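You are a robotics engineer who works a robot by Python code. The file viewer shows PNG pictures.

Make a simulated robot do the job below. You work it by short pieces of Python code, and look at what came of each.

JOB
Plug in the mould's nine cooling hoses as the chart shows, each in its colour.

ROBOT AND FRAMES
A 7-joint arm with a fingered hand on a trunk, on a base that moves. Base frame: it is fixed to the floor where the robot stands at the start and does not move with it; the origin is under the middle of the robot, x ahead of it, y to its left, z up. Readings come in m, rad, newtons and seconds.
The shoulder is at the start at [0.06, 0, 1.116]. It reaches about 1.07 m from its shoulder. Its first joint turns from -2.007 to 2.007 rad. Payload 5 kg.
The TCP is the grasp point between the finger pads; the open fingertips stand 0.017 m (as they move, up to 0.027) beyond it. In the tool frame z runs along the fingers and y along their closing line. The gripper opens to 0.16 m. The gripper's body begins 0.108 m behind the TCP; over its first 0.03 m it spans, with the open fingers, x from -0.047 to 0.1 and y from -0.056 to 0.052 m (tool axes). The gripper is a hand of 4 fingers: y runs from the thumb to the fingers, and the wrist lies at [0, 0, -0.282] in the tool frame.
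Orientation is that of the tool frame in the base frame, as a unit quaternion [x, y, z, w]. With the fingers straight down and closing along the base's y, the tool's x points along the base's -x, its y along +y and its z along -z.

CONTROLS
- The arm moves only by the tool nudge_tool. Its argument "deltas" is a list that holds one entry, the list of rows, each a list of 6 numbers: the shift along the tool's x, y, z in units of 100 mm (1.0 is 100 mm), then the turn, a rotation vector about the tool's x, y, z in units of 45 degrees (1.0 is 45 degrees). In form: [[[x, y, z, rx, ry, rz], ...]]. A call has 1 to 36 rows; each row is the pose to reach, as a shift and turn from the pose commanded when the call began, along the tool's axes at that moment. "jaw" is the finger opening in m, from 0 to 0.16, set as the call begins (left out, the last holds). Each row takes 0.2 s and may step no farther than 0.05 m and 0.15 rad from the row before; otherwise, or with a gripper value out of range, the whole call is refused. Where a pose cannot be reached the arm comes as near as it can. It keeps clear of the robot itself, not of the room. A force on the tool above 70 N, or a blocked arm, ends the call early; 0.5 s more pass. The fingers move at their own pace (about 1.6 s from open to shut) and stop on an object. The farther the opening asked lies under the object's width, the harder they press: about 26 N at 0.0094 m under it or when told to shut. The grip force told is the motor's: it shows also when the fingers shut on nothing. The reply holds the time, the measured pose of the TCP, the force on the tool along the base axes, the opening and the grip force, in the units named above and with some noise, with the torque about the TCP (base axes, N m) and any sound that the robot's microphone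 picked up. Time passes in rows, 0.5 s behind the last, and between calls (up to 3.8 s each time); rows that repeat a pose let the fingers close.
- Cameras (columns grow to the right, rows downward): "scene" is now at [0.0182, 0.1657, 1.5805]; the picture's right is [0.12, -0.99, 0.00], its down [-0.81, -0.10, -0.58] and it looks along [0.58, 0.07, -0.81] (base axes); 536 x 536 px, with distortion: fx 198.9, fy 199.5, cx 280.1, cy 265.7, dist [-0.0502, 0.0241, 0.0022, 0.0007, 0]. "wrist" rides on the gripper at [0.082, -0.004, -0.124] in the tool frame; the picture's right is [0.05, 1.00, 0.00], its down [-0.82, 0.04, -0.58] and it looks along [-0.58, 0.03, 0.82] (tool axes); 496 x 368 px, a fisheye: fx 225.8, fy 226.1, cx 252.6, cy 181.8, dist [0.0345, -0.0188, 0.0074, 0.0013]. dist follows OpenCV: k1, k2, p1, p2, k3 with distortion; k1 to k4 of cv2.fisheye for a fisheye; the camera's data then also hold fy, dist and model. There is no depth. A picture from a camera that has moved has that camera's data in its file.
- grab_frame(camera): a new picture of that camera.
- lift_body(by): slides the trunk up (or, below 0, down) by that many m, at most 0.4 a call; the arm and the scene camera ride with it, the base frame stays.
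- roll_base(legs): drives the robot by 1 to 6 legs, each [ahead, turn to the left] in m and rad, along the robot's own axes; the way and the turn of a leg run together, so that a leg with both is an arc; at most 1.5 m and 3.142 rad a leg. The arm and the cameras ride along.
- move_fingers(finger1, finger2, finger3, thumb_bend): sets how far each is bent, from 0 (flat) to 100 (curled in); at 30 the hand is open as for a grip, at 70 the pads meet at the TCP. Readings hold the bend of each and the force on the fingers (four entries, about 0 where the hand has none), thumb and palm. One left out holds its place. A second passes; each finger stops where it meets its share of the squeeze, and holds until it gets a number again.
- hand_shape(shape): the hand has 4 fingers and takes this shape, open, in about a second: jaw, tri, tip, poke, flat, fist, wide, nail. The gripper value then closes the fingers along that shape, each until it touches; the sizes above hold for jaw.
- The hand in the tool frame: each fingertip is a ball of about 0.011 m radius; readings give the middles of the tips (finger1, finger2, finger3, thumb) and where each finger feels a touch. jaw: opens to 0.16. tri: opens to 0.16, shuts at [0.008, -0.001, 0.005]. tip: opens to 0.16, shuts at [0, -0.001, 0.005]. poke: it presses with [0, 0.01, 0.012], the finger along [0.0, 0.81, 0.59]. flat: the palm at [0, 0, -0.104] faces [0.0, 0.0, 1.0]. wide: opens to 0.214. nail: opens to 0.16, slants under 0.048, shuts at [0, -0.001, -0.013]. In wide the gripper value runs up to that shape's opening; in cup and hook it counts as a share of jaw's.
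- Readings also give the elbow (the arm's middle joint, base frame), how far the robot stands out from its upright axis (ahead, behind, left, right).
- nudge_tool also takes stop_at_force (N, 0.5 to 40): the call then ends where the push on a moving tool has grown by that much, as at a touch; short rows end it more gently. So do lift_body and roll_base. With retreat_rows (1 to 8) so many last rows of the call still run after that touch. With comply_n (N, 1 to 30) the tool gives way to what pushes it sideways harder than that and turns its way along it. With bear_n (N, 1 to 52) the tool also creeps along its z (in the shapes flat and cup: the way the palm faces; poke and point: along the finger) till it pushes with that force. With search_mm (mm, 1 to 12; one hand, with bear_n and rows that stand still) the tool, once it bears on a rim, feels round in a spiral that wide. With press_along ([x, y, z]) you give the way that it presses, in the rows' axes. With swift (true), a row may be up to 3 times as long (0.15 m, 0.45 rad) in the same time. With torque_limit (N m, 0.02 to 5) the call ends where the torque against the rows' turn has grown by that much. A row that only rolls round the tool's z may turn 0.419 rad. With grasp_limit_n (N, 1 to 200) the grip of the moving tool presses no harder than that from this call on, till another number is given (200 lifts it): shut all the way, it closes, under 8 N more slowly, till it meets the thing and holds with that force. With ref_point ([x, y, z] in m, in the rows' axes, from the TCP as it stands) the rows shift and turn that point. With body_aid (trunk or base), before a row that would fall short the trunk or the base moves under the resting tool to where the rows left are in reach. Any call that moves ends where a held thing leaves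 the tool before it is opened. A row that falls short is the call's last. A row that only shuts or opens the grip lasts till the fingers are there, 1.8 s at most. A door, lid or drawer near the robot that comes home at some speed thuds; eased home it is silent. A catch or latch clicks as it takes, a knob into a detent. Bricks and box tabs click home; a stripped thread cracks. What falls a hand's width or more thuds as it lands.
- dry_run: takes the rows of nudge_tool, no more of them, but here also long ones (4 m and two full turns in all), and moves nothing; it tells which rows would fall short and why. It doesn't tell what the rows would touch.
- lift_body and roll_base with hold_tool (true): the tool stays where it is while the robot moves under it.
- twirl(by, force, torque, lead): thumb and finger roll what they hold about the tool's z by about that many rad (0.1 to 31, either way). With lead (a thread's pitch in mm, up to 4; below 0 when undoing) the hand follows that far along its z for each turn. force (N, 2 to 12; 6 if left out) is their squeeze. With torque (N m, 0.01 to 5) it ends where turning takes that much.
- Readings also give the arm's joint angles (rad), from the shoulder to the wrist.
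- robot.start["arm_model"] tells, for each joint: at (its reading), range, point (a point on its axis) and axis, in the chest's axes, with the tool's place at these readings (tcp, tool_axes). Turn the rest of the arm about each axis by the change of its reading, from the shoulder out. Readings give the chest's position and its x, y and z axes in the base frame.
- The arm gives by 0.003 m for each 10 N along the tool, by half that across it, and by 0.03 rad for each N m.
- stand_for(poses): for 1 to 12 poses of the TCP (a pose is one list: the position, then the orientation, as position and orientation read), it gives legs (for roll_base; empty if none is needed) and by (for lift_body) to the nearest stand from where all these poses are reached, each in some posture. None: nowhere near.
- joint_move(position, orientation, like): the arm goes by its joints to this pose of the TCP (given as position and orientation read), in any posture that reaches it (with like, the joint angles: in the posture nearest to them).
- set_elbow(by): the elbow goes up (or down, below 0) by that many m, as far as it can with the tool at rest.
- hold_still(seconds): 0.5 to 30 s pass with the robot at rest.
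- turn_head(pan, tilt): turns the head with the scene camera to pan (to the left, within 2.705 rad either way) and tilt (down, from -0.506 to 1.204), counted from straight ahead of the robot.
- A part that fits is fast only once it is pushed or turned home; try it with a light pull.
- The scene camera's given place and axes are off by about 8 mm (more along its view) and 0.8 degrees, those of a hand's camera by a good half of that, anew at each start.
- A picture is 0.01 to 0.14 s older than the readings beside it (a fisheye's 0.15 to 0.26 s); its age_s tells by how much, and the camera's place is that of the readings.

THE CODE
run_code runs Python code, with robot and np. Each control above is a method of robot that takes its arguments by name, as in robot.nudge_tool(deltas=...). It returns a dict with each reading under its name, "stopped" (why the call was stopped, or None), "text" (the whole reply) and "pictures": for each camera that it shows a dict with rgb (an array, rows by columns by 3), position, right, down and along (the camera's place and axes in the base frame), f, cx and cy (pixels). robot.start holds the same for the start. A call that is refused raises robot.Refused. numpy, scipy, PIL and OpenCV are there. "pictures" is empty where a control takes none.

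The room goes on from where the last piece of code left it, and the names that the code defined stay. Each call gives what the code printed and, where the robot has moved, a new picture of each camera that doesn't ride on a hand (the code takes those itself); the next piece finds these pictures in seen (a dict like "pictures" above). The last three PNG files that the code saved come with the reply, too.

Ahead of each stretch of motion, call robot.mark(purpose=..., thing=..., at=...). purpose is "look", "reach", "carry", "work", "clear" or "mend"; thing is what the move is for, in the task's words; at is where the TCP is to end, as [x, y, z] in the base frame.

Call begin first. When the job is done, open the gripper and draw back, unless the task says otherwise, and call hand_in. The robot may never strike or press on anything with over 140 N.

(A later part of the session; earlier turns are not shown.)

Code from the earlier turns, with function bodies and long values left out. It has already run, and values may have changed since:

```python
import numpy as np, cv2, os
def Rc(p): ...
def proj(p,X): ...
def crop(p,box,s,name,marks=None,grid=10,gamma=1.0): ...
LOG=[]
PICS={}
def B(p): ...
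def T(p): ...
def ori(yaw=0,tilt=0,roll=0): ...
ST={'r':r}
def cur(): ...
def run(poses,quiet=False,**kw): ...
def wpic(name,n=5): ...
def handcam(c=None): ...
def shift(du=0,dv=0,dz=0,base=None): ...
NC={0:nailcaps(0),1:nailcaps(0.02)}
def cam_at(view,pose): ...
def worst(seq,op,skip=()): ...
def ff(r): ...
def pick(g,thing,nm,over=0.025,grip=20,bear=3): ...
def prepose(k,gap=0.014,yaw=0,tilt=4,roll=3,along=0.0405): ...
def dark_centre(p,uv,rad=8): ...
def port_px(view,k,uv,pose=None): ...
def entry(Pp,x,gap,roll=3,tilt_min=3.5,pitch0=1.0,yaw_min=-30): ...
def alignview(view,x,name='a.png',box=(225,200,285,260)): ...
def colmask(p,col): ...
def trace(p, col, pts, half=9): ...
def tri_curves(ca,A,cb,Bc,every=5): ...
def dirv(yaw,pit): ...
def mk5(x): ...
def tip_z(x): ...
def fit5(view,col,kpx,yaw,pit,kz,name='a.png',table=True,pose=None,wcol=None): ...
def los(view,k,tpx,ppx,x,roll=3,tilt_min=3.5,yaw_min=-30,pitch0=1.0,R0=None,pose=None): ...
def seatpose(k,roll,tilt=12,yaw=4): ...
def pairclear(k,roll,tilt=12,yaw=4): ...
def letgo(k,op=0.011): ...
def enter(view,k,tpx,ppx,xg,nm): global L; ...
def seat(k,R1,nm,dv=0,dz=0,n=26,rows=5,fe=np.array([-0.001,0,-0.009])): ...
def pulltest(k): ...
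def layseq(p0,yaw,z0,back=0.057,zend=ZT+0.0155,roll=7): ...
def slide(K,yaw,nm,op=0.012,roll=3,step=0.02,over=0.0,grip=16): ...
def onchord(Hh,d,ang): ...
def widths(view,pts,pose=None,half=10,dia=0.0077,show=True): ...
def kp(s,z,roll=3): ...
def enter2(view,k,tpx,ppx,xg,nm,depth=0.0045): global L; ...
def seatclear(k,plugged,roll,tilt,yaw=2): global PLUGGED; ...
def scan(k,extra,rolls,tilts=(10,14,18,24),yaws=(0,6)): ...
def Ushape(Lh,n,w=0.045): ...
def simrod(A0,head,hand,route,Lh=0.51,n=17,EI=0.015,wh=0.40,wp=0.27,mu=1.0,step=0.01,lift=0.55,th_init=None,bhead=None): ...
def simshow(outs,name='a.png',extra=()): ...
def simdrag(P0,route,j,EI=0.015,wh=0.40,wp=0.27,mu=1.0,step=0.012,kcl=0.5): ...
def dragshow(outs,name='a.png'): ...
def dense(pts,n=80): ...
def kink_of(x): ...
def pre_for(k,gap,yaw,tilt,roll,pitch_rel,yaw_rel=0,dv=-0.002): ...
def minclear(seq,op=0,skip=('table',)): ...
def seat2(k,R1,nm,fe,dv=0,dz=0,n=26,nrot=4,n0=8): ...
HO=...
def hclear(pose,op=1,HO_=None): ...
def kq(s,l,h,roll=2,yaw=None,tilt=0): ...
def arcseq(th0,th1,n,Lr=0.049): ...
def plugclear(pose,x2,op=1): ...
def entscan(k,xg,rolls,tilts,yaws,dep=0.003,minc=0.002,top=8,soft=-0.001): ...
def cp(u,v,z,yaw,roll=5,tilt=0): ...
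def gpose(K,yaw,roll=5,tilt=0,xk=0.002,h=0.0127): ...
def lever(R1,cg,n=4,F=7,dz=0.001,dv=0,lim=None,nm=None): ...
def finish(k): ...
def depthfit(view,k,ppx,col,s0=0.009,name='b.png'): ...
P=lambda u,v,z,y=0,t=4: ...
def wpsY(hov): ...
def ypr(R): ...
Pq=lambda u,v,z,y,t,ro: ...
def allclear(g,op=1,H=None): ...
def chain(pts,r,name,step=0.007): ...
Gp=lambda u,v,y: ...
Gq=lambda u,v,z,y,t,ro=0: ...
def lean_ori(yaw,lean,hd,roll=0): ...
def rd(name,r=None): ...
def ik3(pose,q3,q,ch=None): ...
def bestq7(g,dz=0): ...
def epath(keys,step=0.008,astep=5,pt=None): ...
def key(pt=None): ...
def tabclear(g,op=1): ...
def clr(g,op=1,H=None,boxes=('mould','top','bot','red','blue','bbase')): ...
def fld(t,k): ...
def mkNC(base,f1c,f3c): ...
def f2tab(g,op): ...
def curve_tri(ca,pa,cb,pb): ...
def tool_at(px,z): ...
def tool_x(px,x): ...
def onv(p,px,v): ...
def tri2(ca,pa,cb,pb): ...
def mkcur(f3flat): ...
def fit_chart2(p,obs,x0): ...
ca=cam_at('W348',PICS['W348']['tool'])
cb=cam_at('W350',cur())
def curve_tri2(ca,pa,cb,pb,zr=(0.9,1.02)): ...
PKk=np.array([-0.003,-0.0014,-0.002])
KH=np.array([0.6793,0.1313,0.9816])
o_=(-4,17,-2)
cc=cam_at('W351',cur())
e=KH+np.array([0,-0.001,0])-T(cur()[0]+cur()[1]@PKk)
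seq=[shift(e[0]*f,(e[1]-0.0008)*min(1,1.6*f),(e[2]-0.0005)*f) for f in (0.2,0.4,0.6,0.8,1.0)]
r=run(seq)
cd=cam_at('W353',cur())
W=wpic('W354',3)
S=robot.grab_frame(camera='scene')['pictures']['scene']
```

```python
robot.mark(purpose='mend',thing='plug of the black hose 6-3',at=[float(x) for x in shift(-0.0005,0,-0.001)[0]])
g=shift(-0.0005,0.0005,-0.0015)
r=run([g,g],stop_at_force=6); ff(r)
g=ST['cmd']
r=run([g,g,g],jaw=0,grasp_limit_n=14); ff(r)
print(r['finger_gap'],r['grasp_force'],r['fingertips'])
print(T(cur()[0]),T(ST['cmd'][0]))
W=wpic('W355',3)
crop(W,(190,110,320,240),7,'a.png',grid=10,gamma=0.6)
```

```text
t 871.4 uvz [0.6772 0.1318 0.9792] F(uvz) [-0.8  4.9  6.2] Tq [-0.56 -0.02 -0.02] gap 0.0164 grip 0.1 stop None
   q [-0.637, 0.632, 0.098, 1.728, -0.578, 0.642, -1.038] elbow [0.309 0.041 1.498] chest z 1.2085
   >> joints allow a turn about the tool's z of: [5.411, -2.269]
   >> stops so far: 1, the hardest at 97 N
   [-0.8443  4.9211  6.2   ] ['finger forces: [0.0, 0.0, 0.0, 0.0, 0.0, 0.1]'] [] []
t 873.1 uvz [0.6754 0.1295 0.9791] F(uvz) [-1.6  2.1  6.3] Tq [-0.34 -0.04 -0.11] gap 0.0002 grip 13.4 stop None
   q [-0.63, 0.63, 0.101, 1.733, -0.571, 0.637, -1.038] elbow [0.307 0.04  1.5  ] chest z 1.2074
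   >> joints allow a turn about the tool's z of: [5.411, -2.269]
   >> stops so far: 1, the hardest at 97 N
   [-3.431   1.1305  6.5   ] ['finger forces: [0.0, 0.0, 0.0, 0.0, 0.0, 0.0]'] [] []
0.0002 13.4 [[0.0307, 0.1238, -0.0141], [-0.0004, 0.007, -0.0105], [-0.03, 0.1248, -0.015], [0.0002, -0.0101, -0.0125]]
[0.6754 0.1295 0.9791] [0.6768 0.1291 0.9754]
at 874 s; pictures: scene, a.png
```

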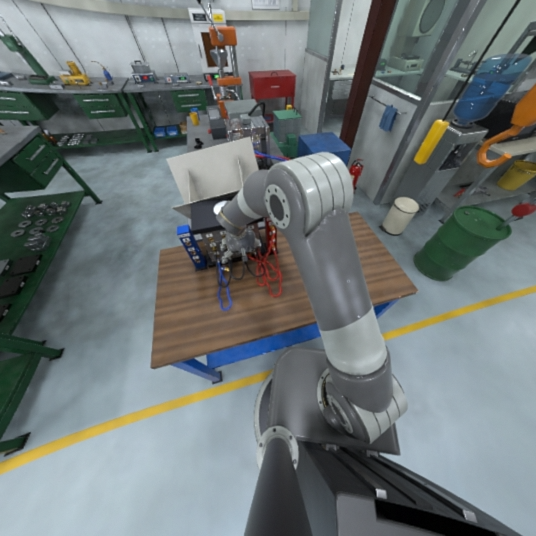

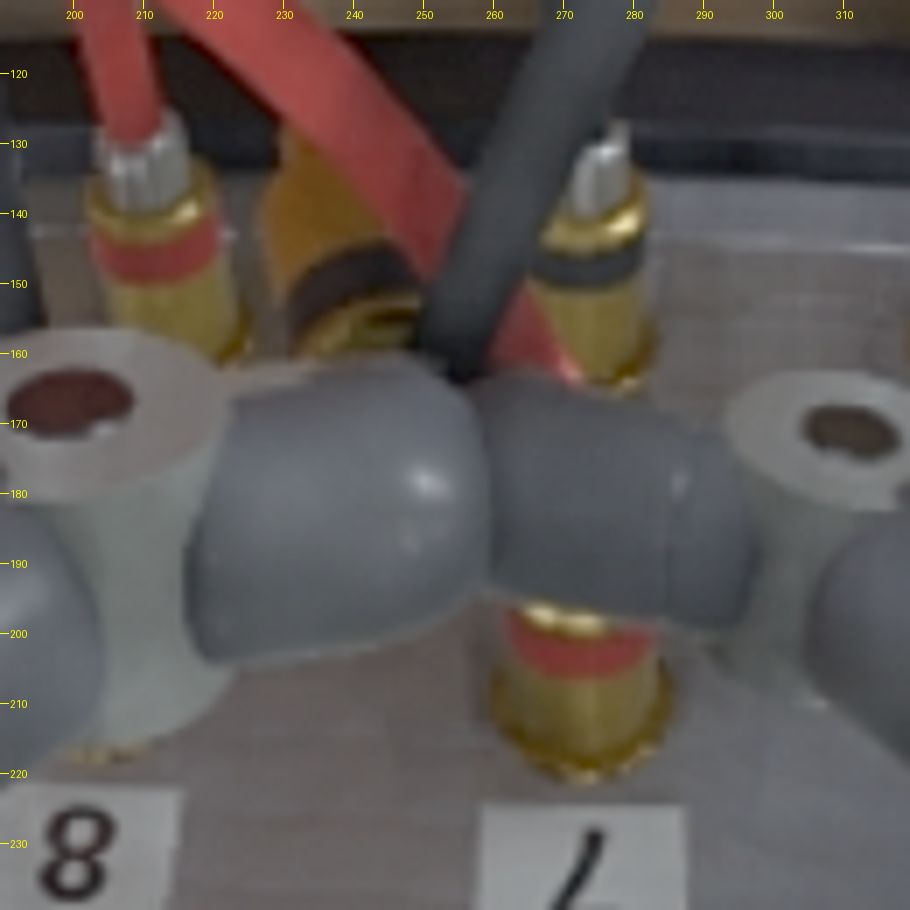

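```python
print(LOG[-1])
P_,Rr,N=NC[0]
for p,rr,n in zip(P_,Rr,N):
    if n.startswith(('f2','th')) and p[2]>-0.03: print(n,p.round(4),round(rr,4))
import re
cnt=0
for t in LOG[::-1]:
    m=re.search(r'finger_gap: ([\d.]+)',t)
    if m and float(m.group(1))<0.004 and 'touch' in t:
        print([l for l in t.split('\n') if l.startswith(('time','finger_gap','touch','finger forces','fingertips'))]); cnt+=1
        if cnt>6: break
crop(PICS['W354'],(215,115,295,195),10,'b.png',grid=10,gamma=0.5)
crop(PICS['W355'],(215,115,295,195),10,'c.png',grid=10,gamma=0.5)
```

```text
time: 873.1
position: [0.5711, 0.3831, 0.9791]
orientation: [-0.165, 0.975, 0.004, 0.152]
force: [-3.6, -0.3, 6.5]
mean force: [-2.34, 1.34, 6.29]
wrist_torque: [-0.3, -0.17, -0.11]
finger_gap: 0.0002
grasp_force: 13.4
shape: nail
bend: [2.0, 75.0, 1.0, 83.0]
finger forces: [0.0, 0.0, 0.0, 0.0, 0.0, 0.0]
fingertips: [[0.0307, 0.1238, -0.0141], [-0.0004, 0.007, -0.0105], [-0.03, 0.1248, -0.015], [0.0002, -0.0101, -0.0125]]
joint angles: [-0.63, 0.63, 0.101, 1.733, -0.571, 0.637, -1.038]
elbow: [0.267, 0.1572, 1.4999]
joints allow a turn about the tool's z of: [5.411, -2.269]
trunk travel left (down, up): [-0.817, 0.173]
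robot x, y, heading: [0.0014, 0.0004, -0.001]
stands out: [0.599, 0.302, 0.527, 0.345]
chest position: [-0.0002, 0.0002, 1.2074]
chest axes: [[1.0, 0.0, 0.0006], [0.0, 1.0, 0.0], [-0.0006, 0.0, 1.0]]
head pan, tilt: [0.117, 0.953]
stops so far: 1, the hardest at 97 N
th0 [ 0.     -0.0154 -0.0143] 0.012
th0 [ 0.     -0.0229 -0.0153] 0.012
th0 [ 0.     -0.0305 -0.0164] 0.012
th0 [ 0.     -0.038  -0.0174] 0.012
th1 [ 0.     -0.038  -0.0174] 0.013
th1 [ 0.     -0.042  -0.0231] 0.013
th1 [ 0.     -0.046  -0.0287] 0.013
f20 [ 0.      0.0103 -0.0115] 0.011
f20 [ 0.      0.0166 -0.0128] 0.011
f20 [ 0.      0.0229 -0.014 ] 0.011
f20 [ 0.      0.0292 -0.0152] 0.011
f20 [ 0.      0.0355 -0.0165] 0.011
f21 [ 0.      0.0355 -0.0165] 0.012
f21 [ 0.      0.0396 -0.0222] 0.012
f21 [ 0.      0.0437 -0.0279] 0.012
['time: 691.7', 'finger_gap: 0.0021', 'finger forces: [0.1, 13.9, 0.2, 0.1, 11.5, 0.1]', 'fingertips: [[0.03, 0.0939, 0.0045], [-0.0001, 0.0126, -0.0098], [-0.0294, 0.094, 0.0052], [0.0001, -0.0154, -0.0131]]', 'touch: [-, [-0.0016, 0.0048, -0.0061], -, [-0.0055, -0.0082, -0.0043]]']
['time: 690.6', 'finger_gap: 0.002', 'finger forces: [0.0, 25.0, 1.8, 0.0, 31.4, 0.9]', 'fingertips: [[0.03, 0.0948, 0.0051], [0.0005, 0.0122, -0.0117], [-0.0294, 0.094, 0.0052], [0.0001, -0.0154, -0.0131]]', 'touch: [-, [-0.0034, 0.0044, -0.0058], [-0.0387, 0.0918, 0.0057], [-0.0061, -0.0078, -0.0054]]']
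['time: 689.3', 'finger_gap: 0.002', 'finger forces: [0.0, 24.5, 8.2, 0.0, 26.1, 0.6]', 'fingertips: [[0.03, 0.0948, 0.0051], [0.0005, 0.0122, -0.0117], [-0.0294, 0.094, 0.0052], [0.0001, -0.0154, -0.0131]]', 'touch: [-, [-0.0036, 0.0055, -0.0053], [-0.0389, 0.0927, 0.0066], [-0.0055, -0.008, -0.0057]]']
['time: 688.0', 'finger_gap: 0.0021', 'finger forces: [0.1, 23.7, 0.3, 0.0, 23.0, 0.0]', 'fingertips: [[0.03, 0.0948, 0.0051], [0.0005, 0.0122, -0.0117], [-0.0297, 0.0946, 0.0044], [0.0001, -0.0154, -0.0131]]', 'touch: [-, [-0.0043, 0.0049, -0.0048], -, [-0.0037, -0.0067, -0.0049]]']
['time: 686.5', 'finger_gap: 0.0037', 'finger forces: [0.1, 12.9, 0.1, 0.1, 10.4, 0.1]', 'fingertips: [[0.0299, 0.095, 0.0035], [0.0001, 0.0125, -0.0108], [-0.0302, 0.0934, 0.0054], [-0.0005, -0.0157, -0.0139]]', 'touch: [-, [-0.0043, 0.0068, -0.0065], -, [-0.0027, -0.0072, -0.0069]]']
['time: 683.0', 'finger_gap: 0.0039', 'finger forces: [0.0, 9.5, 0.0, 0.0, 11.2, 0.0]', 'fingertips: [[0.0304, 0.0948, 0.0041], [-0.0001, 0.0118, -0.011], [-0.0296, 0.0947, 0.0036], [-0.0003, -0.0164, -0.0128]]', 'touch: [-, [-0.0038, 0.005, -0.007], -, [-0.0048, -0.0088, -0.0092]]']
['time: 662.5', 'finger_gap: 0.0016', 'finger forces: [0.0, 9.1, 0.0, 0.0, 10.5, 0.0]', 'fingertips: [[0.0299, 0.1036, 0.0023], [-0.0002, 0.0113, -0.0116], [-0.0298, 0.0933, 0.0051], [-0.0002, -0.0142, -0.0123]]', 'touch: [-, [0.0009, 0.0034, -0.0037], -, [0.0003, -0.0058, -0.002]]']
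at 874 s; pictures: b.png, c.png
```

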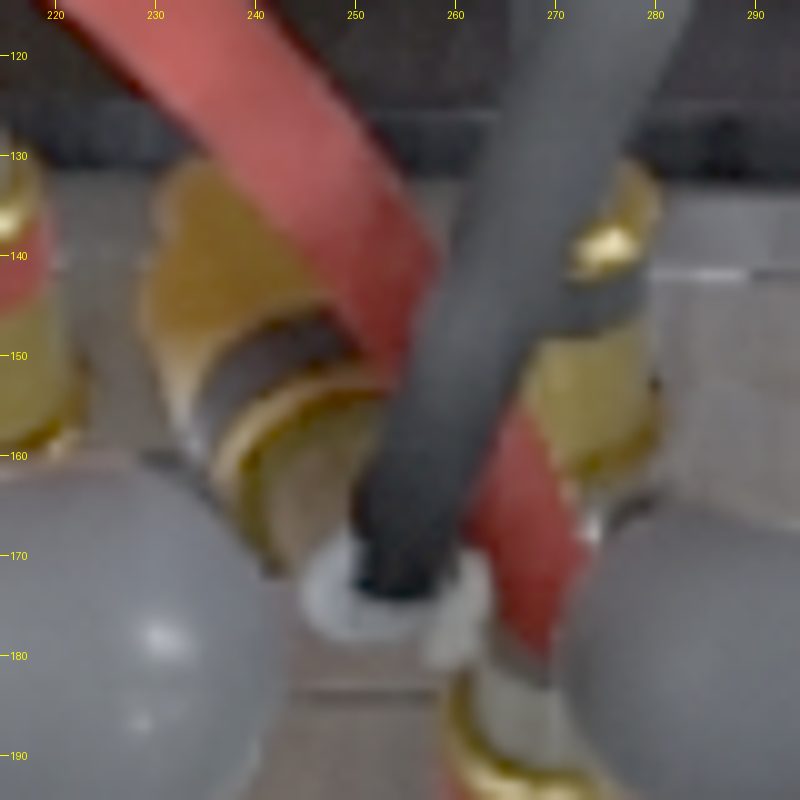

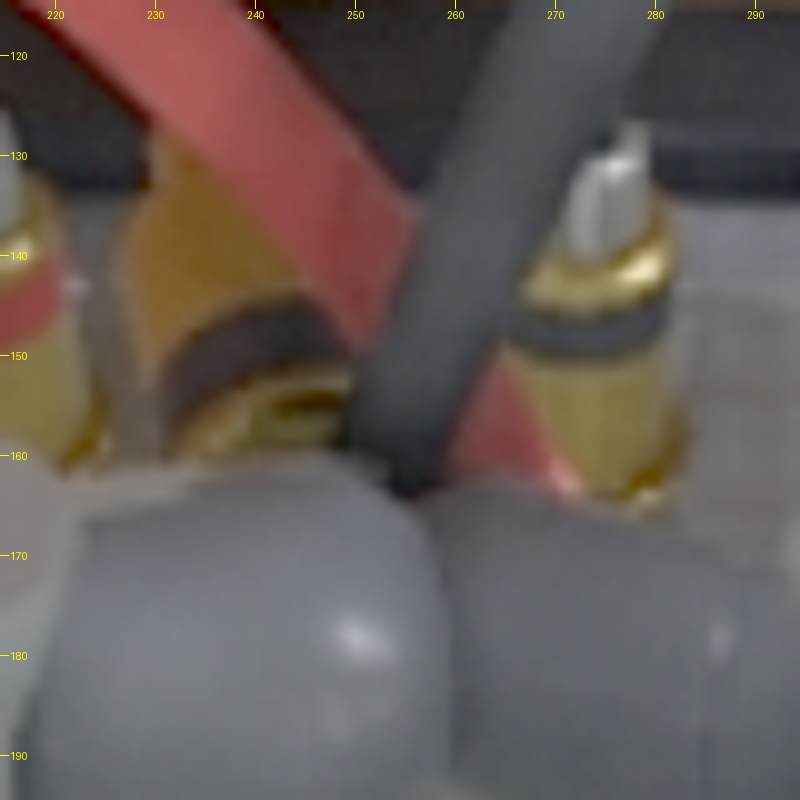

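```python
np.set_printoptions(suppress=True,linewidth=200)
for k in HO: print(k,np.round(np.array(HO[k]),3).tolist())
print([ (k,T(PICS[k]['tool'][0]).round(3).tolist(),ypr(PICS[k]['tool'][1]).tolist()) for k in list(PICS)[-9:] if 'tool' in PICS[k]])
print(list(NC.keys()))
W=PICS['W355']; c=cam_at('W355',W['tool'])
mk=[proj(c,np.array([B(np.array(x)) for x in HO[k]])) for k in ('7','4','6')]
crop(W,(60,0,460,300),2.5,'a.png',marks=np.vstack(mk),grid=20,gamma=0.7)
```

```text
F [[0.696, -0.012, 0.914], [0.6, -0.005, 0.882], [0.51, 0.012, 0.856]]
E [[0.696, -0.013, 0.974], [0.6, -0.005, 0.917], [0.505, -0.012, 0.86]]
12 [[0.696, 0.082, 0.914], [0.6, 0.073, 0.882], [0.5, 0.055, 0.855]]
105 [[0.696, 0.265, 0.974], [0.68, 0.261, 0.955], [0.661, 0.259, 0.934], [0.645, 0.264, 0.921], [0.63, 0.273, 0.916], [0.609, 0.279, 0.908], [0.59, 0.276, 0.9], [0.576, 0.266, 0.895], [0.569, 0.253, 0.898], [0.577, 0.24, 0.905], [0.592, 0.23, 0.912], [0.611, 0.22, 0.915], [0.63, 0.211, 0.914], [0.696, 0.204, 0.914]]
7 [[0.696, 0.144, 0.974], [0.676, 0.138, 0.972], [0.655, 0.124, 0.967], [0.639, 0.108, 0.963], [0.619, 0.097, 0.96], [0.606, 0.082, 0.958], [0.59, 0.05, 0.95]]
118 [[0.696, 0.144, 0.914], [0.65, 0.14, 0.91], [0.6, 0.12, 0.903], [0.572, 0.085, 0.905], [0.585, 0.06, 0.925], [0.63, 0.07, 0.955], [0.696, 0.084, 0.974]]
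4 [[0.696, 0.084, 1.035], [0.665, 0.08, 1.027], [0.64, 0.077, 1.014], [0.615, 0.074, 0.999], [0.59, 0.072, 0.985]]
6 [[0.696, 0.204, 0.974], [0.664, 0.21, 0.966], [0.636, 0.214, 0.961], [0.6, 0.214, 0.955], [0.57, 0.2, 0.95]]
9 [[0.696, 0.262, 0.914], [0.655, 0.26, 0.903], [0.622, 0.254, 0.894], [0.59, 0.243, 0.882], [0.55, 0.24, 0.86]]
[('W349', [0.647, 0.134, 1.07], [-15.1, 18.2, -0.1]), ('W350', [0.647, 0.135, 1.07], [-15.0, 18.2, -0.1]), ('W351', [0.671, 0.154, 1.002], [-4.2, 17.4, -2.1]), ('W352', [0.677, 0.134, 0.994], [-4.2, 17.6, -2.3]), ('W353', [0.677, 0.132, 0.982], [-4.1, 17.4, -2.9]), ('W354', [0.677, 0.132, 0.982], [-4.1, 17.4, -2.9]), ('W355', [0.675, 0.129, 0.979], [-4.2, 17.3, -2.4])]
[0, 1, 2, 3, 4, 5, 6, 7, 8]
at 874 s; pictures: a.png
```

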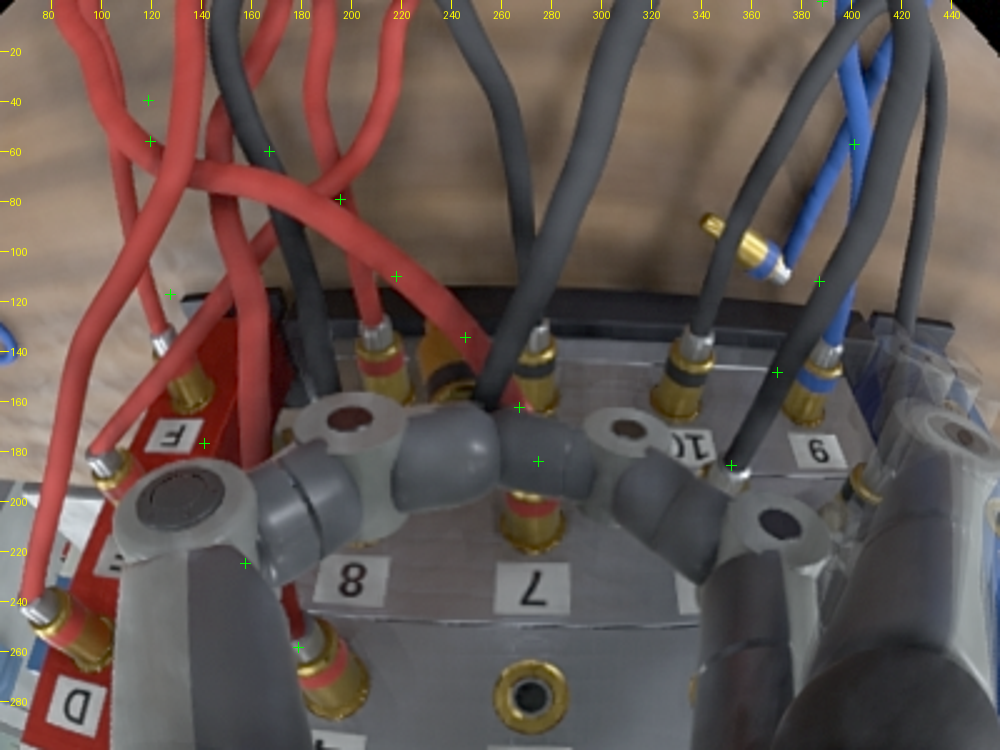

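```python
W=wpic('W356',3)
crop(W,(160,0,400,220),4,'a.png',grid=10,gamma=0.7)
crop(PICS['W351'],(120,0,360,220),4,'b.png',grid=10,gamma=0.7)
crop(PICS['W350'],(160,20,400,240),4,'c.png',grid=10,gamma=0.7)
```

```text
at 875 s; pictures: a.png, b.png, c.png
```

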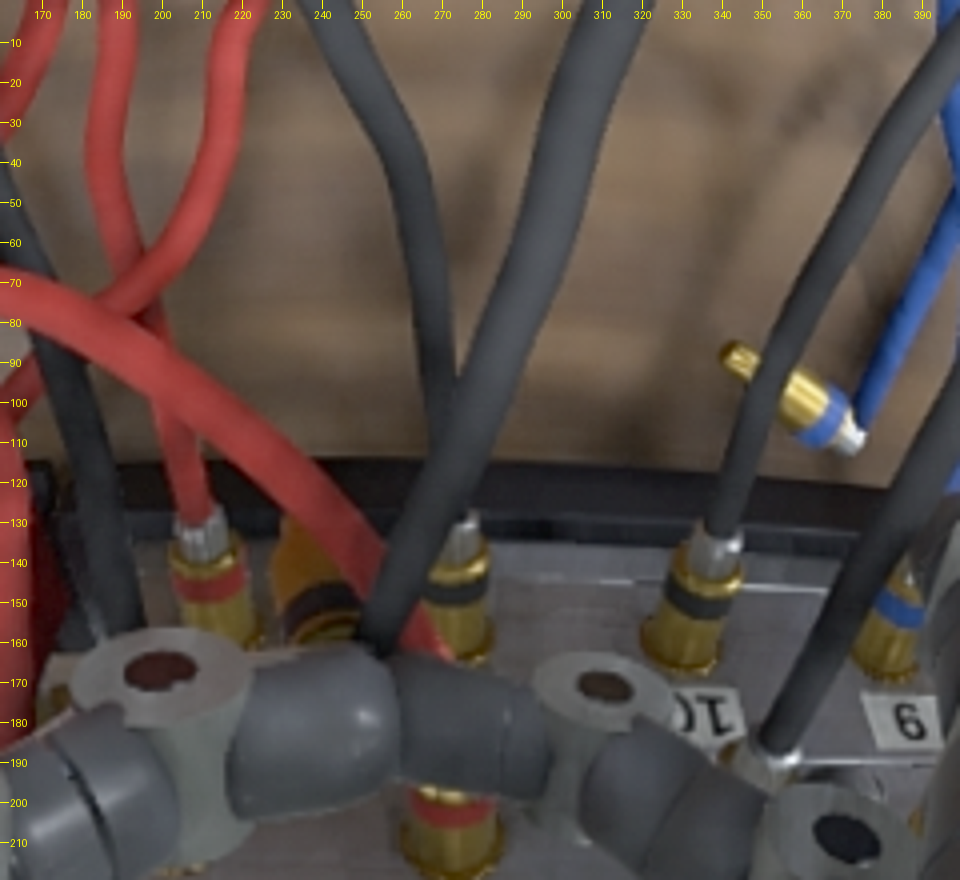

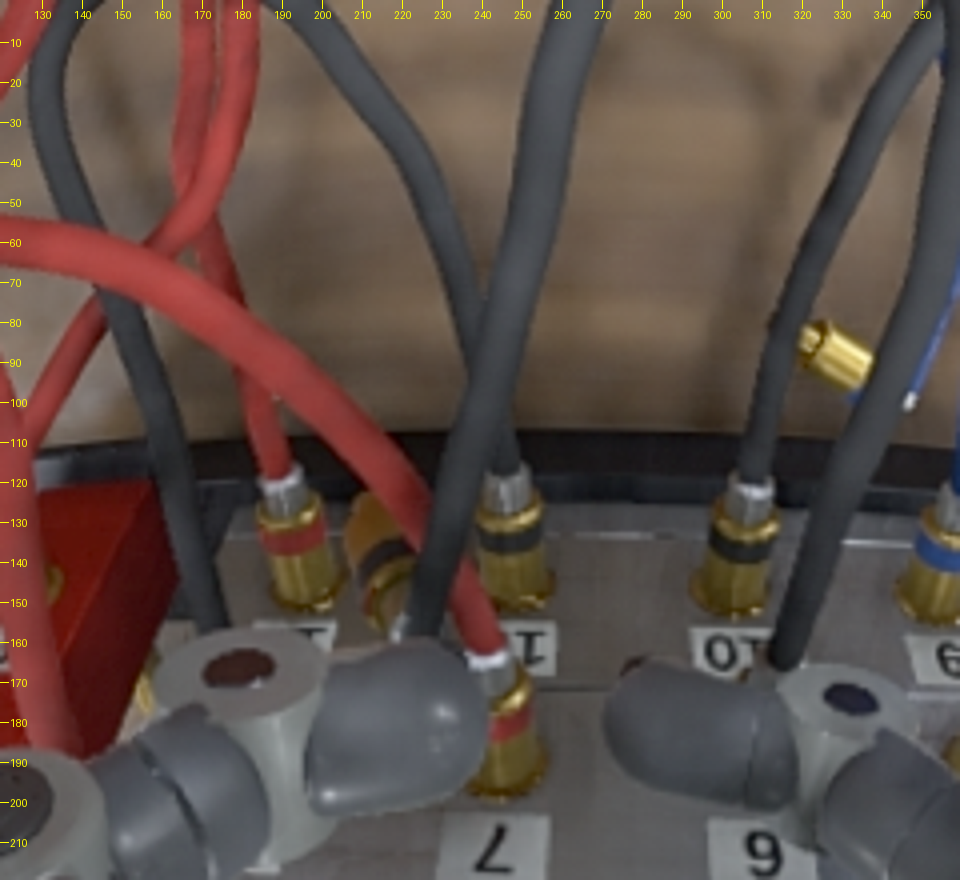

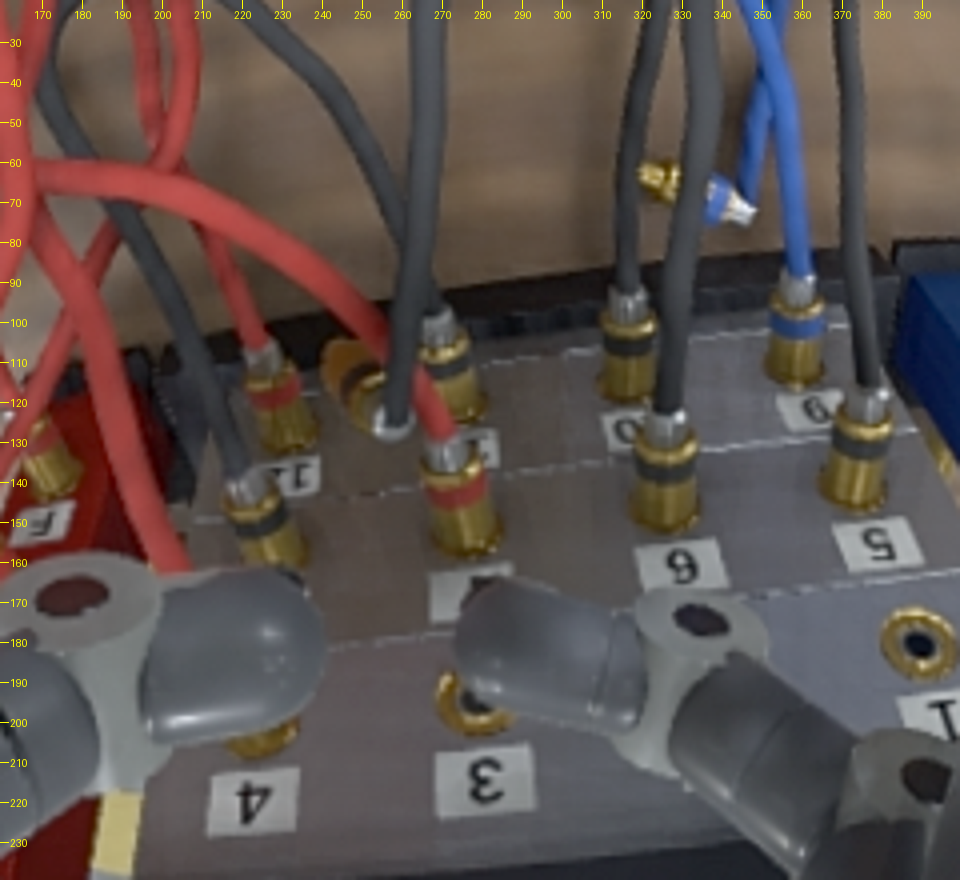

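```python
ca=cam_at('W356',PICS['W356']['tool']); cb=cam_at('W351',PICS['W351']['tool']); cc=cam_at('W350',PICS['W350']['tool'])
pa=[(253,158),(258,147),(264,134),(271,118),(278,103),(285,85),(293,65),(299,45),(305,25)]
pb=[(225,160),(226,156),(229,143),(232,129),(236,112),(241,97),(246,79),(250,62),(253,45),(257,25),(262,5),(264,0)]
pc_=[(259,124),(259,122),(260,110),(262,95),(263,80),(265,65),(266,50),(266,35),(266,22)]
curve_tri2(ca,pa,cb,pb); print(); curve_tri2(ca,pa,cc,pc_)
print('red7')
pa=[(267,161),(250,139),(235,122),(215,104),(195,90),(175,78),(162,74)]
pb=[(242,160),(233,142),(222,125),(205,106),(185,88),(165,74),(145,64),(122,58)]
curve_tri2(ca,pa,cb,pb)
print('hose6')
pa=[(355,185),(363,168),(372,150),(383,130),(393,110)]
pb=[(316,165),(322,148),(328,128),(338,105),(346,85),(352,65),(355,40),(358,10)]
curve_tri2(ca,pa,cb,pb)
for k in NC: 
    P_,Rr,N=NC[k]; print(k,[(n,P_[N.index(n)].round(3).tolist()) for n in ('f10','f20','f30','th0') if n in N])
```

```text
(253, 158) [0.7071 0.1256 0.938 ] 0.11 z range [0.934 0.942]
(258, 147) [0.6879 0.1305 0.944 ] 0.12 z range [0.94  0.948]
(264, 134) [0.6703 0.1353 0.9485] 0.17 z range [0.945 0.952]
(271, 118) [0.6546 0.14   0.95  ] 0.05 z range [0.947 0.952]
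(278, 103) [0.6418 0.1441 0.951 ] 0.06 z range [0.948 0.954]
(285, 85) [0.6288 0.1478 0.9505] 0.21 z range [0.947 0.954]
(293, 65) [0.6139 0.1513 0.954 ] 0.07 z range [0.952 0.956]
(299, 45) [0.6018 0.1537 0.954 ] 0.08 z range [0.952 0.956]
(305, 25) [0.5906 0.1562 0.953 ] 0.11 z range [0.95  0.955]

(253, 158) [0.7151 0.125  0.9305] 0.03 z range [0.924 0.936]
(258, 147) [0.6951 0.1301 0.9365] 0.03 z range [0.93  0.942]
(264, 134) [0.6784 0.1351 0.939 ] 0.1 z range [0.934 0.944]
(271, 118) [0.6594 0.1401 0.9435] 0.03 z range [0.938 0.948]
(278, 103) [0.643  0.1442 0.949 ] 0.12 z range [0.944 0.954]
(285, 85) [0.631  0.1482 0.9465] 0.04 z range [0.942 0.95 ]
(293, 65) [0.616  0.1519 0.949 ] 0.13 z range [0.944 0.954]
(299, 45) [0.6032 0.1544 0.9495] 0.05 z range [0.946 0.954]
(305, 25) [0.5913 0.1567 0.95  ] 0.01 z range [0.946 0.954]
red7
(267, 161) [0.6652 0.1376 0.98  ] 0.09 z range [0.975 0.984]
(250, 139) [0.6714 0.1253 0.953 ] 0.05 z range [0.946 0.962]
(235, 122) [0.6632 0.1141 0.9435] 0.09 z range [0.934 0.954]
(215, 104) [0.6627 0.095  0.9195] 0.03 z range [0.9   0.934]
(195, 90) [0.6593 0.0736 0.9   ] 1.38 z range [0.9   0.924]
(175, 78) [0.6455 0.0577 0.9   ] 2.53 z range [0.9   0.938]
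(162, 74) [0.6402 0.0466 0.9   ] 4.67 z range [0.9   0.941]
hose6
(355, 185) [0.6845 0.2005 0.9825] 0.09 z range [0.981 0.984]
(363, 168) [0.6712 0.2031 0.978 ] 0.06 z range [0.976 0.98 ]
(372, 150) [0.655 0.204 0.977] 0.07 z range [0.976 0.978]
(383, 130) [0.6406 0.2074 0.974 ] 0.14 z range [0.972 0.976]
(393, 110) [0.628  0.2112 0.97  ] 0.2 z range [0.968 0.972]
0 [('f10', [0.03, 0.106, -0.001]), ('f20', [0.0, 0.01, -0.012]), ('f30', [-0.03, 0.106, -0.001]), ('th0', [0.0, -0.015, -0.014])]
1 [('f10', [0.03, 0.125, -0.015]), ('f20', [0.0, 0.02, -0.012]), ('f30', [-0.03, 0.125, -0.015]), ('th0', [0.0, -0.025, -0.014])]
2 [('f10', [0.03, 0.125, -0.015])]
3 [('f10', [0.03, 0.125, -0.015]), ('f30', [-0.03, 0.125, -0.015])]
4 [('f10', [0.03, 0.125, -0.015])]
5 [('f10', [0.03, 0.125, -0.015]), ('f20', [0.0, 0.02, -0.012]), ('th0', [0.0, -0.025, -0.014])]
6 [('f20', [0.0, 0.02, -0.012]), ('th0', [0.0, -0.025, -0.014])]
7 [('f20', [0.0, 0.024, -0.012]), ('th0', [0.0, -0.01, -0.014])]
8 [('f20', [0.0, 0.024, -0.012]), ('f30', [-0.03, 0.106, -0.001]), ('th0', [0.0, -0.01, -0.014])]
at 875 s; pictures: none, as the robot has not moved
```

```python
def trace_dark(view,pts,half=14):
    im=PICS[view]['rgb'].astype(float); out=[]
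    for x,y in pts:
        row=im[y-1:y+2,x-half:x+half+1].mean(0); s=(row[:,0]-row[:,2])   # table/red are warm, hose is cool
        ref=np.median(s[half-2:half+3]); 
        def edge(dirn):
            i=half
            while 0<i<2*half and s[i]<ref+12: i+=dirn
            a,b=s[i-dirn],s[i]; f=(ref+12-a)/(b-a+1e-9); return i-dirn+dirn*np.clip(f,0,1)
        l,r_=edge(-1),edge(1); out.append((x-half+(l+r_)/2,y,r_-l))
    return np.array(out)
t4=trace_dark('W354',[(278,108),(284,96),(289,85),(293,75),(297,62),(301,48),(305,32),(310,15)]); print(t4.round(1))
t1=trace_dark('W351',[(241,97),(246,79),(248,70),(250,62),(253,45),(257,25),(262,5)]); print(t1.round(1))
ca=cam_at('W354',PICS['W354']['tool'])
curve_tri2(ca,[(254,168),(259,150),(265,137),(272,121)]+[tuple(x[:2].round(1)) for x in t4],cb,[(225,160),(226,156),(229,143),(232,129),(236,112),(241,97)]+[tuple(x[:2]) for x in t1[2:]])
crop(PICS['W354'],(160,0,400,220),4,'a.png',grid=10,gamma=0.7,marks=t4[:,:2])
```

```text
[[275.3 108.   21.7]
 [283.5  96.   14. ]
 [287.1  85.   13.1]
 [290.7  75.   14. ]
 [295.9  62.   14.5]
 [299.9  48.   14.1]
 [303.6  32.   14.3]
 [308.5  15.   16. ]]
[[241.9  97.   13. ]
 [242.7  79.   18.7]
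 [248.2  70.   12.9]
 [250.6  62.   13.1]
 [254.5  45.   12.7]
 [257.5  25.   13.3]
 [263.4   5.   13.8]]
(254, 168) [0.6826 0.1308 0.975 ] 0.06 z range [0.972 0.978]
(259, 150) [0.6715 0.1341 0.9685] 0.16 z range [0.964 0.972]
(265, 137) [0.6567 0.1381 0.972 ] 0.18 z range [0.969 0.975]
(272, 121) [0.6427 0.142  0.974 ] 0.13 z range [0.971 0.976]
(np.float64(275.3), np.float64(108.0)) [0.6399 0.1439 0.965 ] 0.07 z range [0.962 0.968]
(np.float64(283.5), np.float64(96.0)) [0.6261 0.1475 0.974 ] 0.19 z range [0.972 0.976]
(np.float64(287.1), np.float64(85.0)) [0.6205 0.1491 0.972 ] 0.04 z range [0.97  0.974]
(np.float64(290.7), np.float64(75.0)) [0.6152 0.1507 0.971 ] 0.18 z range [0.968 0.974]
(np.float64(295.9), np.float64(62.0)) [0.6081 0.1528 0.9705] 0.13 z range [0.968 0.973]
(np.float64(299.9), np.float64(48.0)) [0.6013 0.1544 0.9685] 0.16 z range [0.966 0.971]
(np.float64(303.6), np.float64(32.0)) [0.5936 0.1558 0.9665] 0.08 z range [0.964 0.969]
(np.float64(308.5), np.float64(15.0)) [0.5852 0.1577 0.965 ] 0.18 z range [0.962 0.968]
at 875 s; pictures: a.png
```

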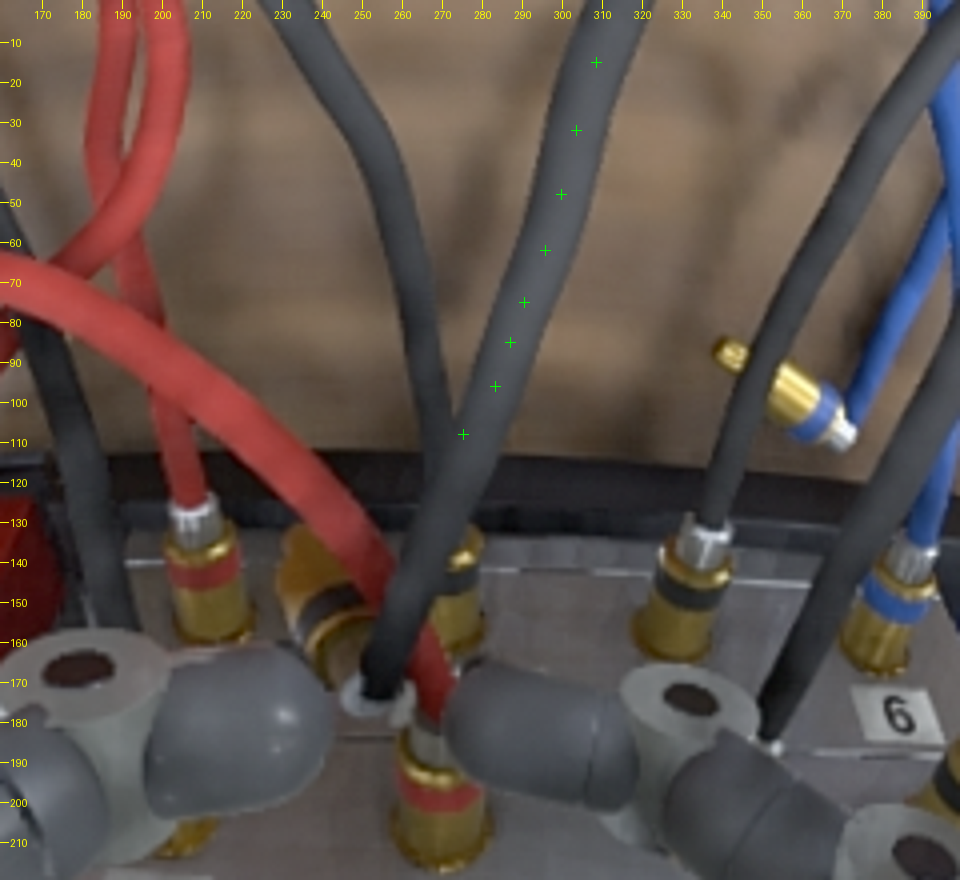

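```python
Hh={k:HO[k] for k in ('7','4','6','105','118')}
for yaw,tilt,roll in ((-8,17,0),(-8,17,-3),(-12,17,0),(-8,12,0),(-4,17,-3),(-15,20,0)):
    g=cp(0.646,0.1412,0.976,yaw,roll=roll,tilt=tilt)
    print(yaw,tilt,roll,T(g[0]).round(4)); print('  ',clr(g,1,Hh)); print('  ',clr(g,0,Hh))
print(clr(cur(),1,Hh))
```

```text
-8 17 0 [0.6476 0.1424 0.9712]
   ([('plug5', (0.007, 'f30')), ('mould', (0.035, 'f30'))], {'7': (0.0057, 'th0'), '4': (-0.0085, 'th1'), '6': (0.0174, 'f21'), '105': (0.0071, 'f30'), '118': (0.0206, 'th1')}, 0.1163)
   ([('plug5', (0.0083, 'f30')), ('plug6', (0.0235, 'f30'))], {'7': (0.0069, 'th0'), '4': (-0.0031, 'th2'), '6': (0.0194, 'f11'), '105': (0.0088, 'f30'), '118': (0.0266, 'th1')}, 0.1029)
-8 17 -3 [0.6476 0.1421 0.9712]
   ([('plug5', (0.0016, 'f30')), ('mould', (0.0349, 'f30'))], {'7': (0.0069, 'th0'), '4': (-0.006, 'th1'), '6': (0.0153, 'f21'), '105': (0.0008, 'f30'), '118': (0.0228, 'th1')}, 0.1097)
   ([('plug5', (0.0074, 'f30')), ('plug6', (0.0223, 'f30'))], {'7': (0.0077, 'th0'), '4': (-0.0001, 'th1'), '6': (0.0167, 'f11'), '105': (0.0069, 'f30'), '118': (0.0282, 'th1')}, 0.0973)
-12 17 0 [0.6477 0.1423 0.9712]
   ([('plug5', (0.0044, 'f30')), ('mould', (0.0266, 'f30'))], {'7': (0.0063, 'th0'), '4': (-0.0061, 'th1'), '6': (0.0169, 'f21'), '105': (0.0066, 'f30'), '118': (0.0222, 'th1')}, 0.1163)
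   ([('plug5', (0.0093, 'f30')), ('plug6', (0.0189, 'f30'))], {'7': (0.0075, 'th0'), '4': (-0.0004, 'th1'), '6': (0.0196, 'f11'), '105': (0.0114, 'f30'), '118': (0.0279, 'th1')}, 0.1029)
-8 12 0 [0.6472 0.1424 0.9711]
   ([('plug5', (0.0043, 'f30')), ('mould', (0.0335, 'f30'))], {'7': (0.0056, 'th0'), '4': (-0.0094, 'th1'), '6': (0.0174, 'f21'), '105': (0.0045, 'f30'), '118': (0.0204, 'th1')}, 0.119)
   ([('plug5', (0.0077, 'f30')), ('plug6', (0.0221, 'f30'))], {'7': (0.0068, 'th0'), '4': (-0.0046, 'th2'), '6': (0.0211, 'f10'), '105': (0.0079, 'f30'), '118': (0.0263, 'th1')}, 0.1054)
-4 17 -3 [0.6475 0.1422 0.9712]
   ([('plug5', (0.0083, 'f30')), ('plug6', (0.0408, 'f21'))], {'7': (0.0064, 'th0'), '4': (-0.0082, 'th1'), '6': (0.016, 'f21'), '105': (0.0062, 'f30'), '118': (0.0214, 'th1')}, 0.1097)
   ([('plug5', (0.0093, 'f30')), ('plug6', (0.0274, 'f31'))], {'7': (0.0072, 'th0'), '4': (-0.0025, 'th1'), '6': (0.016, 'f11'), '105': (0.0057, 'f30'), '118': (0.027, 'th1')}, 0.0973)
-15 20 0 [0.648  0.1421 0.9713]
   ([('plug5', (0.0053, 'f30')), ('mould', (0.0214, 'f30'))], {'7': (0.0069, 'th0'), '4': (-0.0033, 'th1'), '6': (0.0165, 'f21'), '105': (0.0096, 'f30'), '118': (0.0236, 'th1')}, 0.1146)
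   ([('plug5', (0.011, 'f30')), ('plug6', (0.0159, 'f30'))], {'7': (0.0081, 'th0'), '4': (0.0025, 'th1'), '6': (0.019, 'f30'), '105': (0.0151, 'f10'), '118': (0.0292, 'th1')}, 0.1015)
([('plug5', (0.0061, 'f30')), ('plug7', (0.0153, 'f20'))], {'7': (0.007, 'f20'), '4': (-0.0076, 'th1'), '6': (0.0231, 'f21'), '105': (0.0143, 'f30'), '118': (0.0142, 'th1')}, 0.1187)
at 875 s; pictures: none, as the robot has not moved
```

```python
gp=cp(0.646,0.1412,0.976,-12,roll=0,tilt=18)
robot.mark(purpose='mend',thing='black hose 6-3, just behind its free plug',at=[float(x) for x in gp[0]])
ST['cmd']=cur()
Z=np.zeros(3)
k0=key(Z); tg=T(gp[0])
seq=epath([k0,[0.670,0.134,0.990,-6,17.5,-1.5],[tg[0]+0.003,tg[1],0.989,-12,18,0],[tg[0],tg[1],0.985,-12,18,0]],step=0.008,pt=Z)
print(len(seq))
r=run(seq,jaw=0.016,stop_at_force=9,grasp_limit_n=18); ff(r)
W=wpic('W357',3)
c=cam_at('W357',W['tool'])
crop(W,(160,60,360,260),4.5,'a.png',grid=10,gamma=0.7,marks=proj(c,np.array([B(np.array([0.646,0.1412,0.976])),B(np.array([0.6793,0.1313,0.980]))])))
```

```text
7
t 876.8 uvz [0.6487 0.1409 0.9811] F(uvz) [-0.3 -0.3 -0.5] Tq [ 0.03 -0.   -0.01] gap 0.0163 grip 0.1 stop None
   q [-0.691, 0.578, 0.065, 1.817, -0.543, 0.592, -0.855] elbow [0.29  0.047 1.514] chest z 1.2072
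   >> joints allow a turn about the tool's z of: [5.236, -2.443]
   >> stops so far: 1, the hardest at 97 N
   [-0.3404 -0.2901 -0.5   ] ['finger forces: [0.0, 0.0, 0.1, 0.1, 0.0, 0.0]'] [] []
at 877 s; pictures: scene, a.png
```

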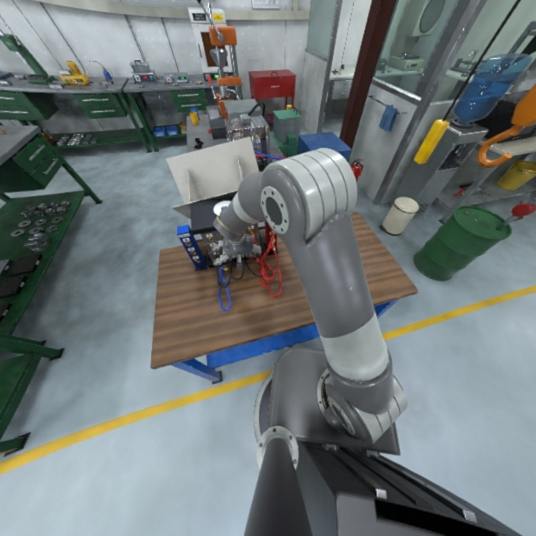

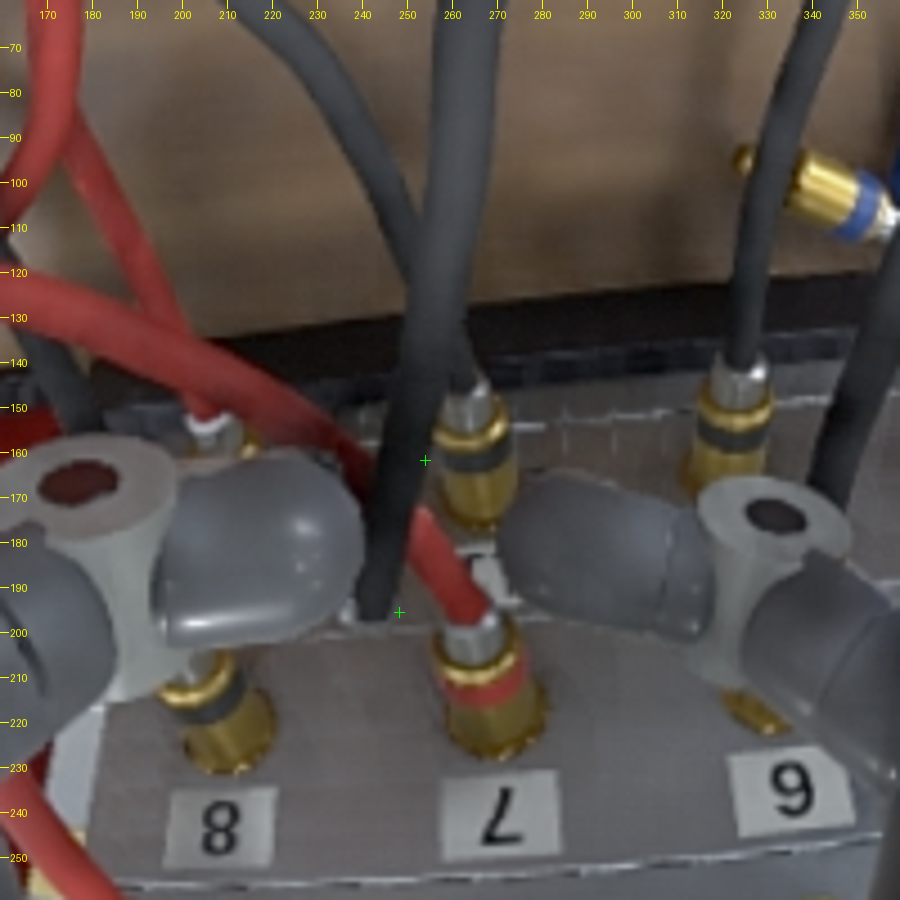

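```python
ST['cmd']=cur()
R=ori(-12,18,0)
seq=[(B(np.array(p)),R) for p in ([0.6478,0.1392,0.977],[0.647,0.1388,0.972],[0.647,0.1388,0.969])]
r=run(seq,stop_at_force=6); ff(r)
W=wpic('W358',3)
c=cam_at('W358',W['tool'])
crop(W,(190,100,320,230),7,'a.png',grid=10,gamma=0.7,marks=proj(handcam(),np.array([[0,-0.0014,-0.005],[0,-0.0014,0.0]])))
```

```text
t 877.9 uvz [0.6476 0.1392 0.9701] F(uvz) [-0.4 -0.5  0.1] Tq [ 0.01 -0.04 -0.02] gap 0.0159 grip 0.0 stop None
   q [-0.71, 0.592, 0.042, 1.829, -0.559, 0.564, -0.82] elbow [0.295 0.053 1.508] chest z 1.2072
   >> joints allow a turn about the tool's z of: [5.236, -2.443]
   >> stops so far: 1, the hardest at 97 N
   [-0.4185 -0.4742  0.1   ] ['finger forces: [0.0, 0.0, 0.1, 0.0, 0.0, 0.0]'] [] []
at 878 s; pictures: scene, a.png
```

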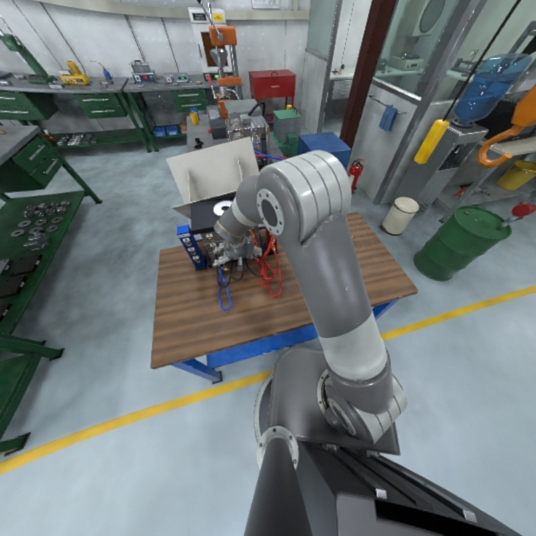

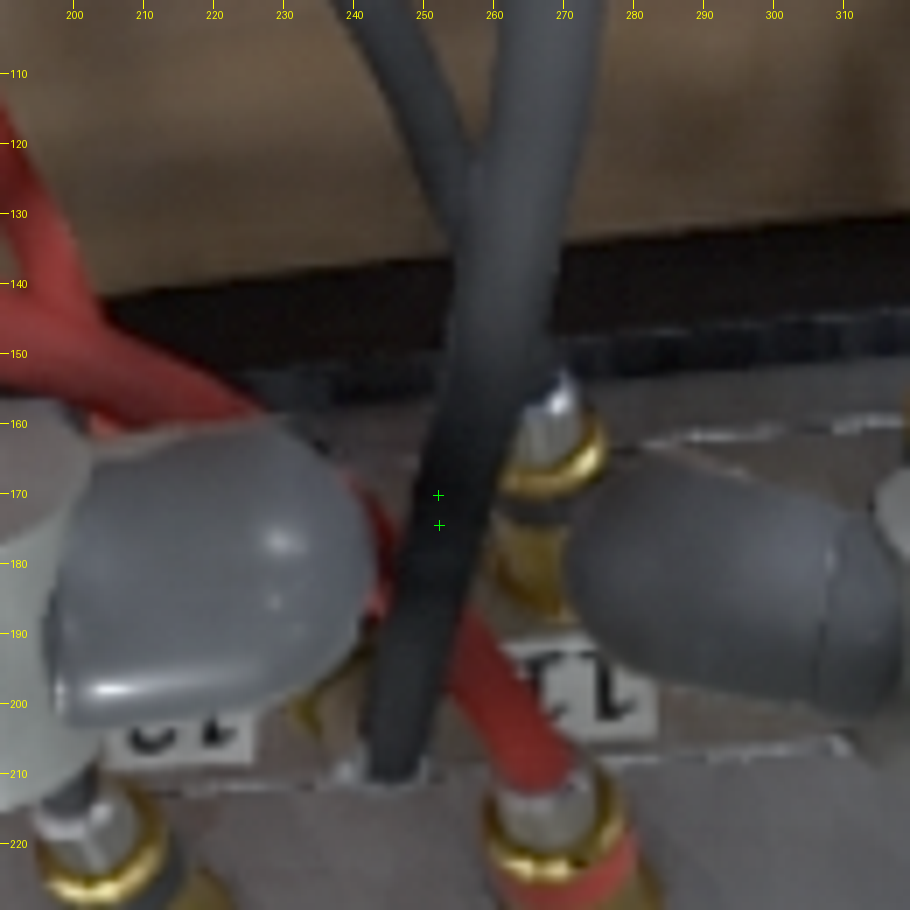

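```python
c7=cam_at('W357',PICS['W357']['tool']); c8=cam_at('W358',PICS['W358']['tool']); c4=cam_at('W354',PICS['W354']['tool'])
print(tri2(c7,(242,196.5),c8,(245.5,210.5)),tri2(c4,(254,173),c8,(245.5,210.5)))
g=shift(0,0.0004,-0.002)
r=run([g],stop_at_force=5)
g=ST['cmd']
r=run([g,g,g],jaw=0,grasp_limit_n=14); ff(r)
print(r['finger_gap'],r['fingertips'])
W=wpic('W359',2)
crop(W,(190,100,320,230),7,'a.png',grid=10,gamma=0.7)
```

```text
(array([0.666 , 0.1299, 0.9892]), np.float64(0.001)) (array([0.6724, 0.1305, 0.9867]), np.float64(0.0033))
t 878.4 uvz [0.6464 0.1379 0.9676] F(uvz) [-0.5 -0.1  0.6] Tq [-0.07  0.02 -0.04] gap 0.0162 grip 0.1 stop None
   q [-0.712, 0.597, 0.04, 1.829, -0.56, 0.559, -0.817] elbow [0.293 0.055 1.505] chest z 1.2072
   >> joints allow a turn about the tool's z of: [5.236, -2.443]
   >> stops so far: 1, the hardest at 97 N
t 880.1 uvz [0.6462 0.138  0.9679] F(uvz) [-0.4 -0.2  0.9] Tq [-0.01  0.02  0.  ] gap 0.0 grip 14.2 stop None
   q [-0.712, 0.595, 0.04, 1.829, -0.56, 0.559, -0.817] elbow [0.291 0.054 1.506] chest z 1.2072
   >> joints allow a turn about the tool's z of: [5.236, -2.443]
   >> stops so far: 1, the hardest at 97 N
   [-0.2371  0.2093  0.5   ] ['finger forces: [0.0, 0.0, 0.0, 0.0, 0.0, 0.0]'] [] []
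0.0 [[0.0302, 0.1119, -0.0049], [-0.0003, 0.0099, -0.0109], [-0.0297, 0.113, -0.0047], [0.0004, -0.0135, -0.0119]]
at 880 s; pictures: scene, a.png
```

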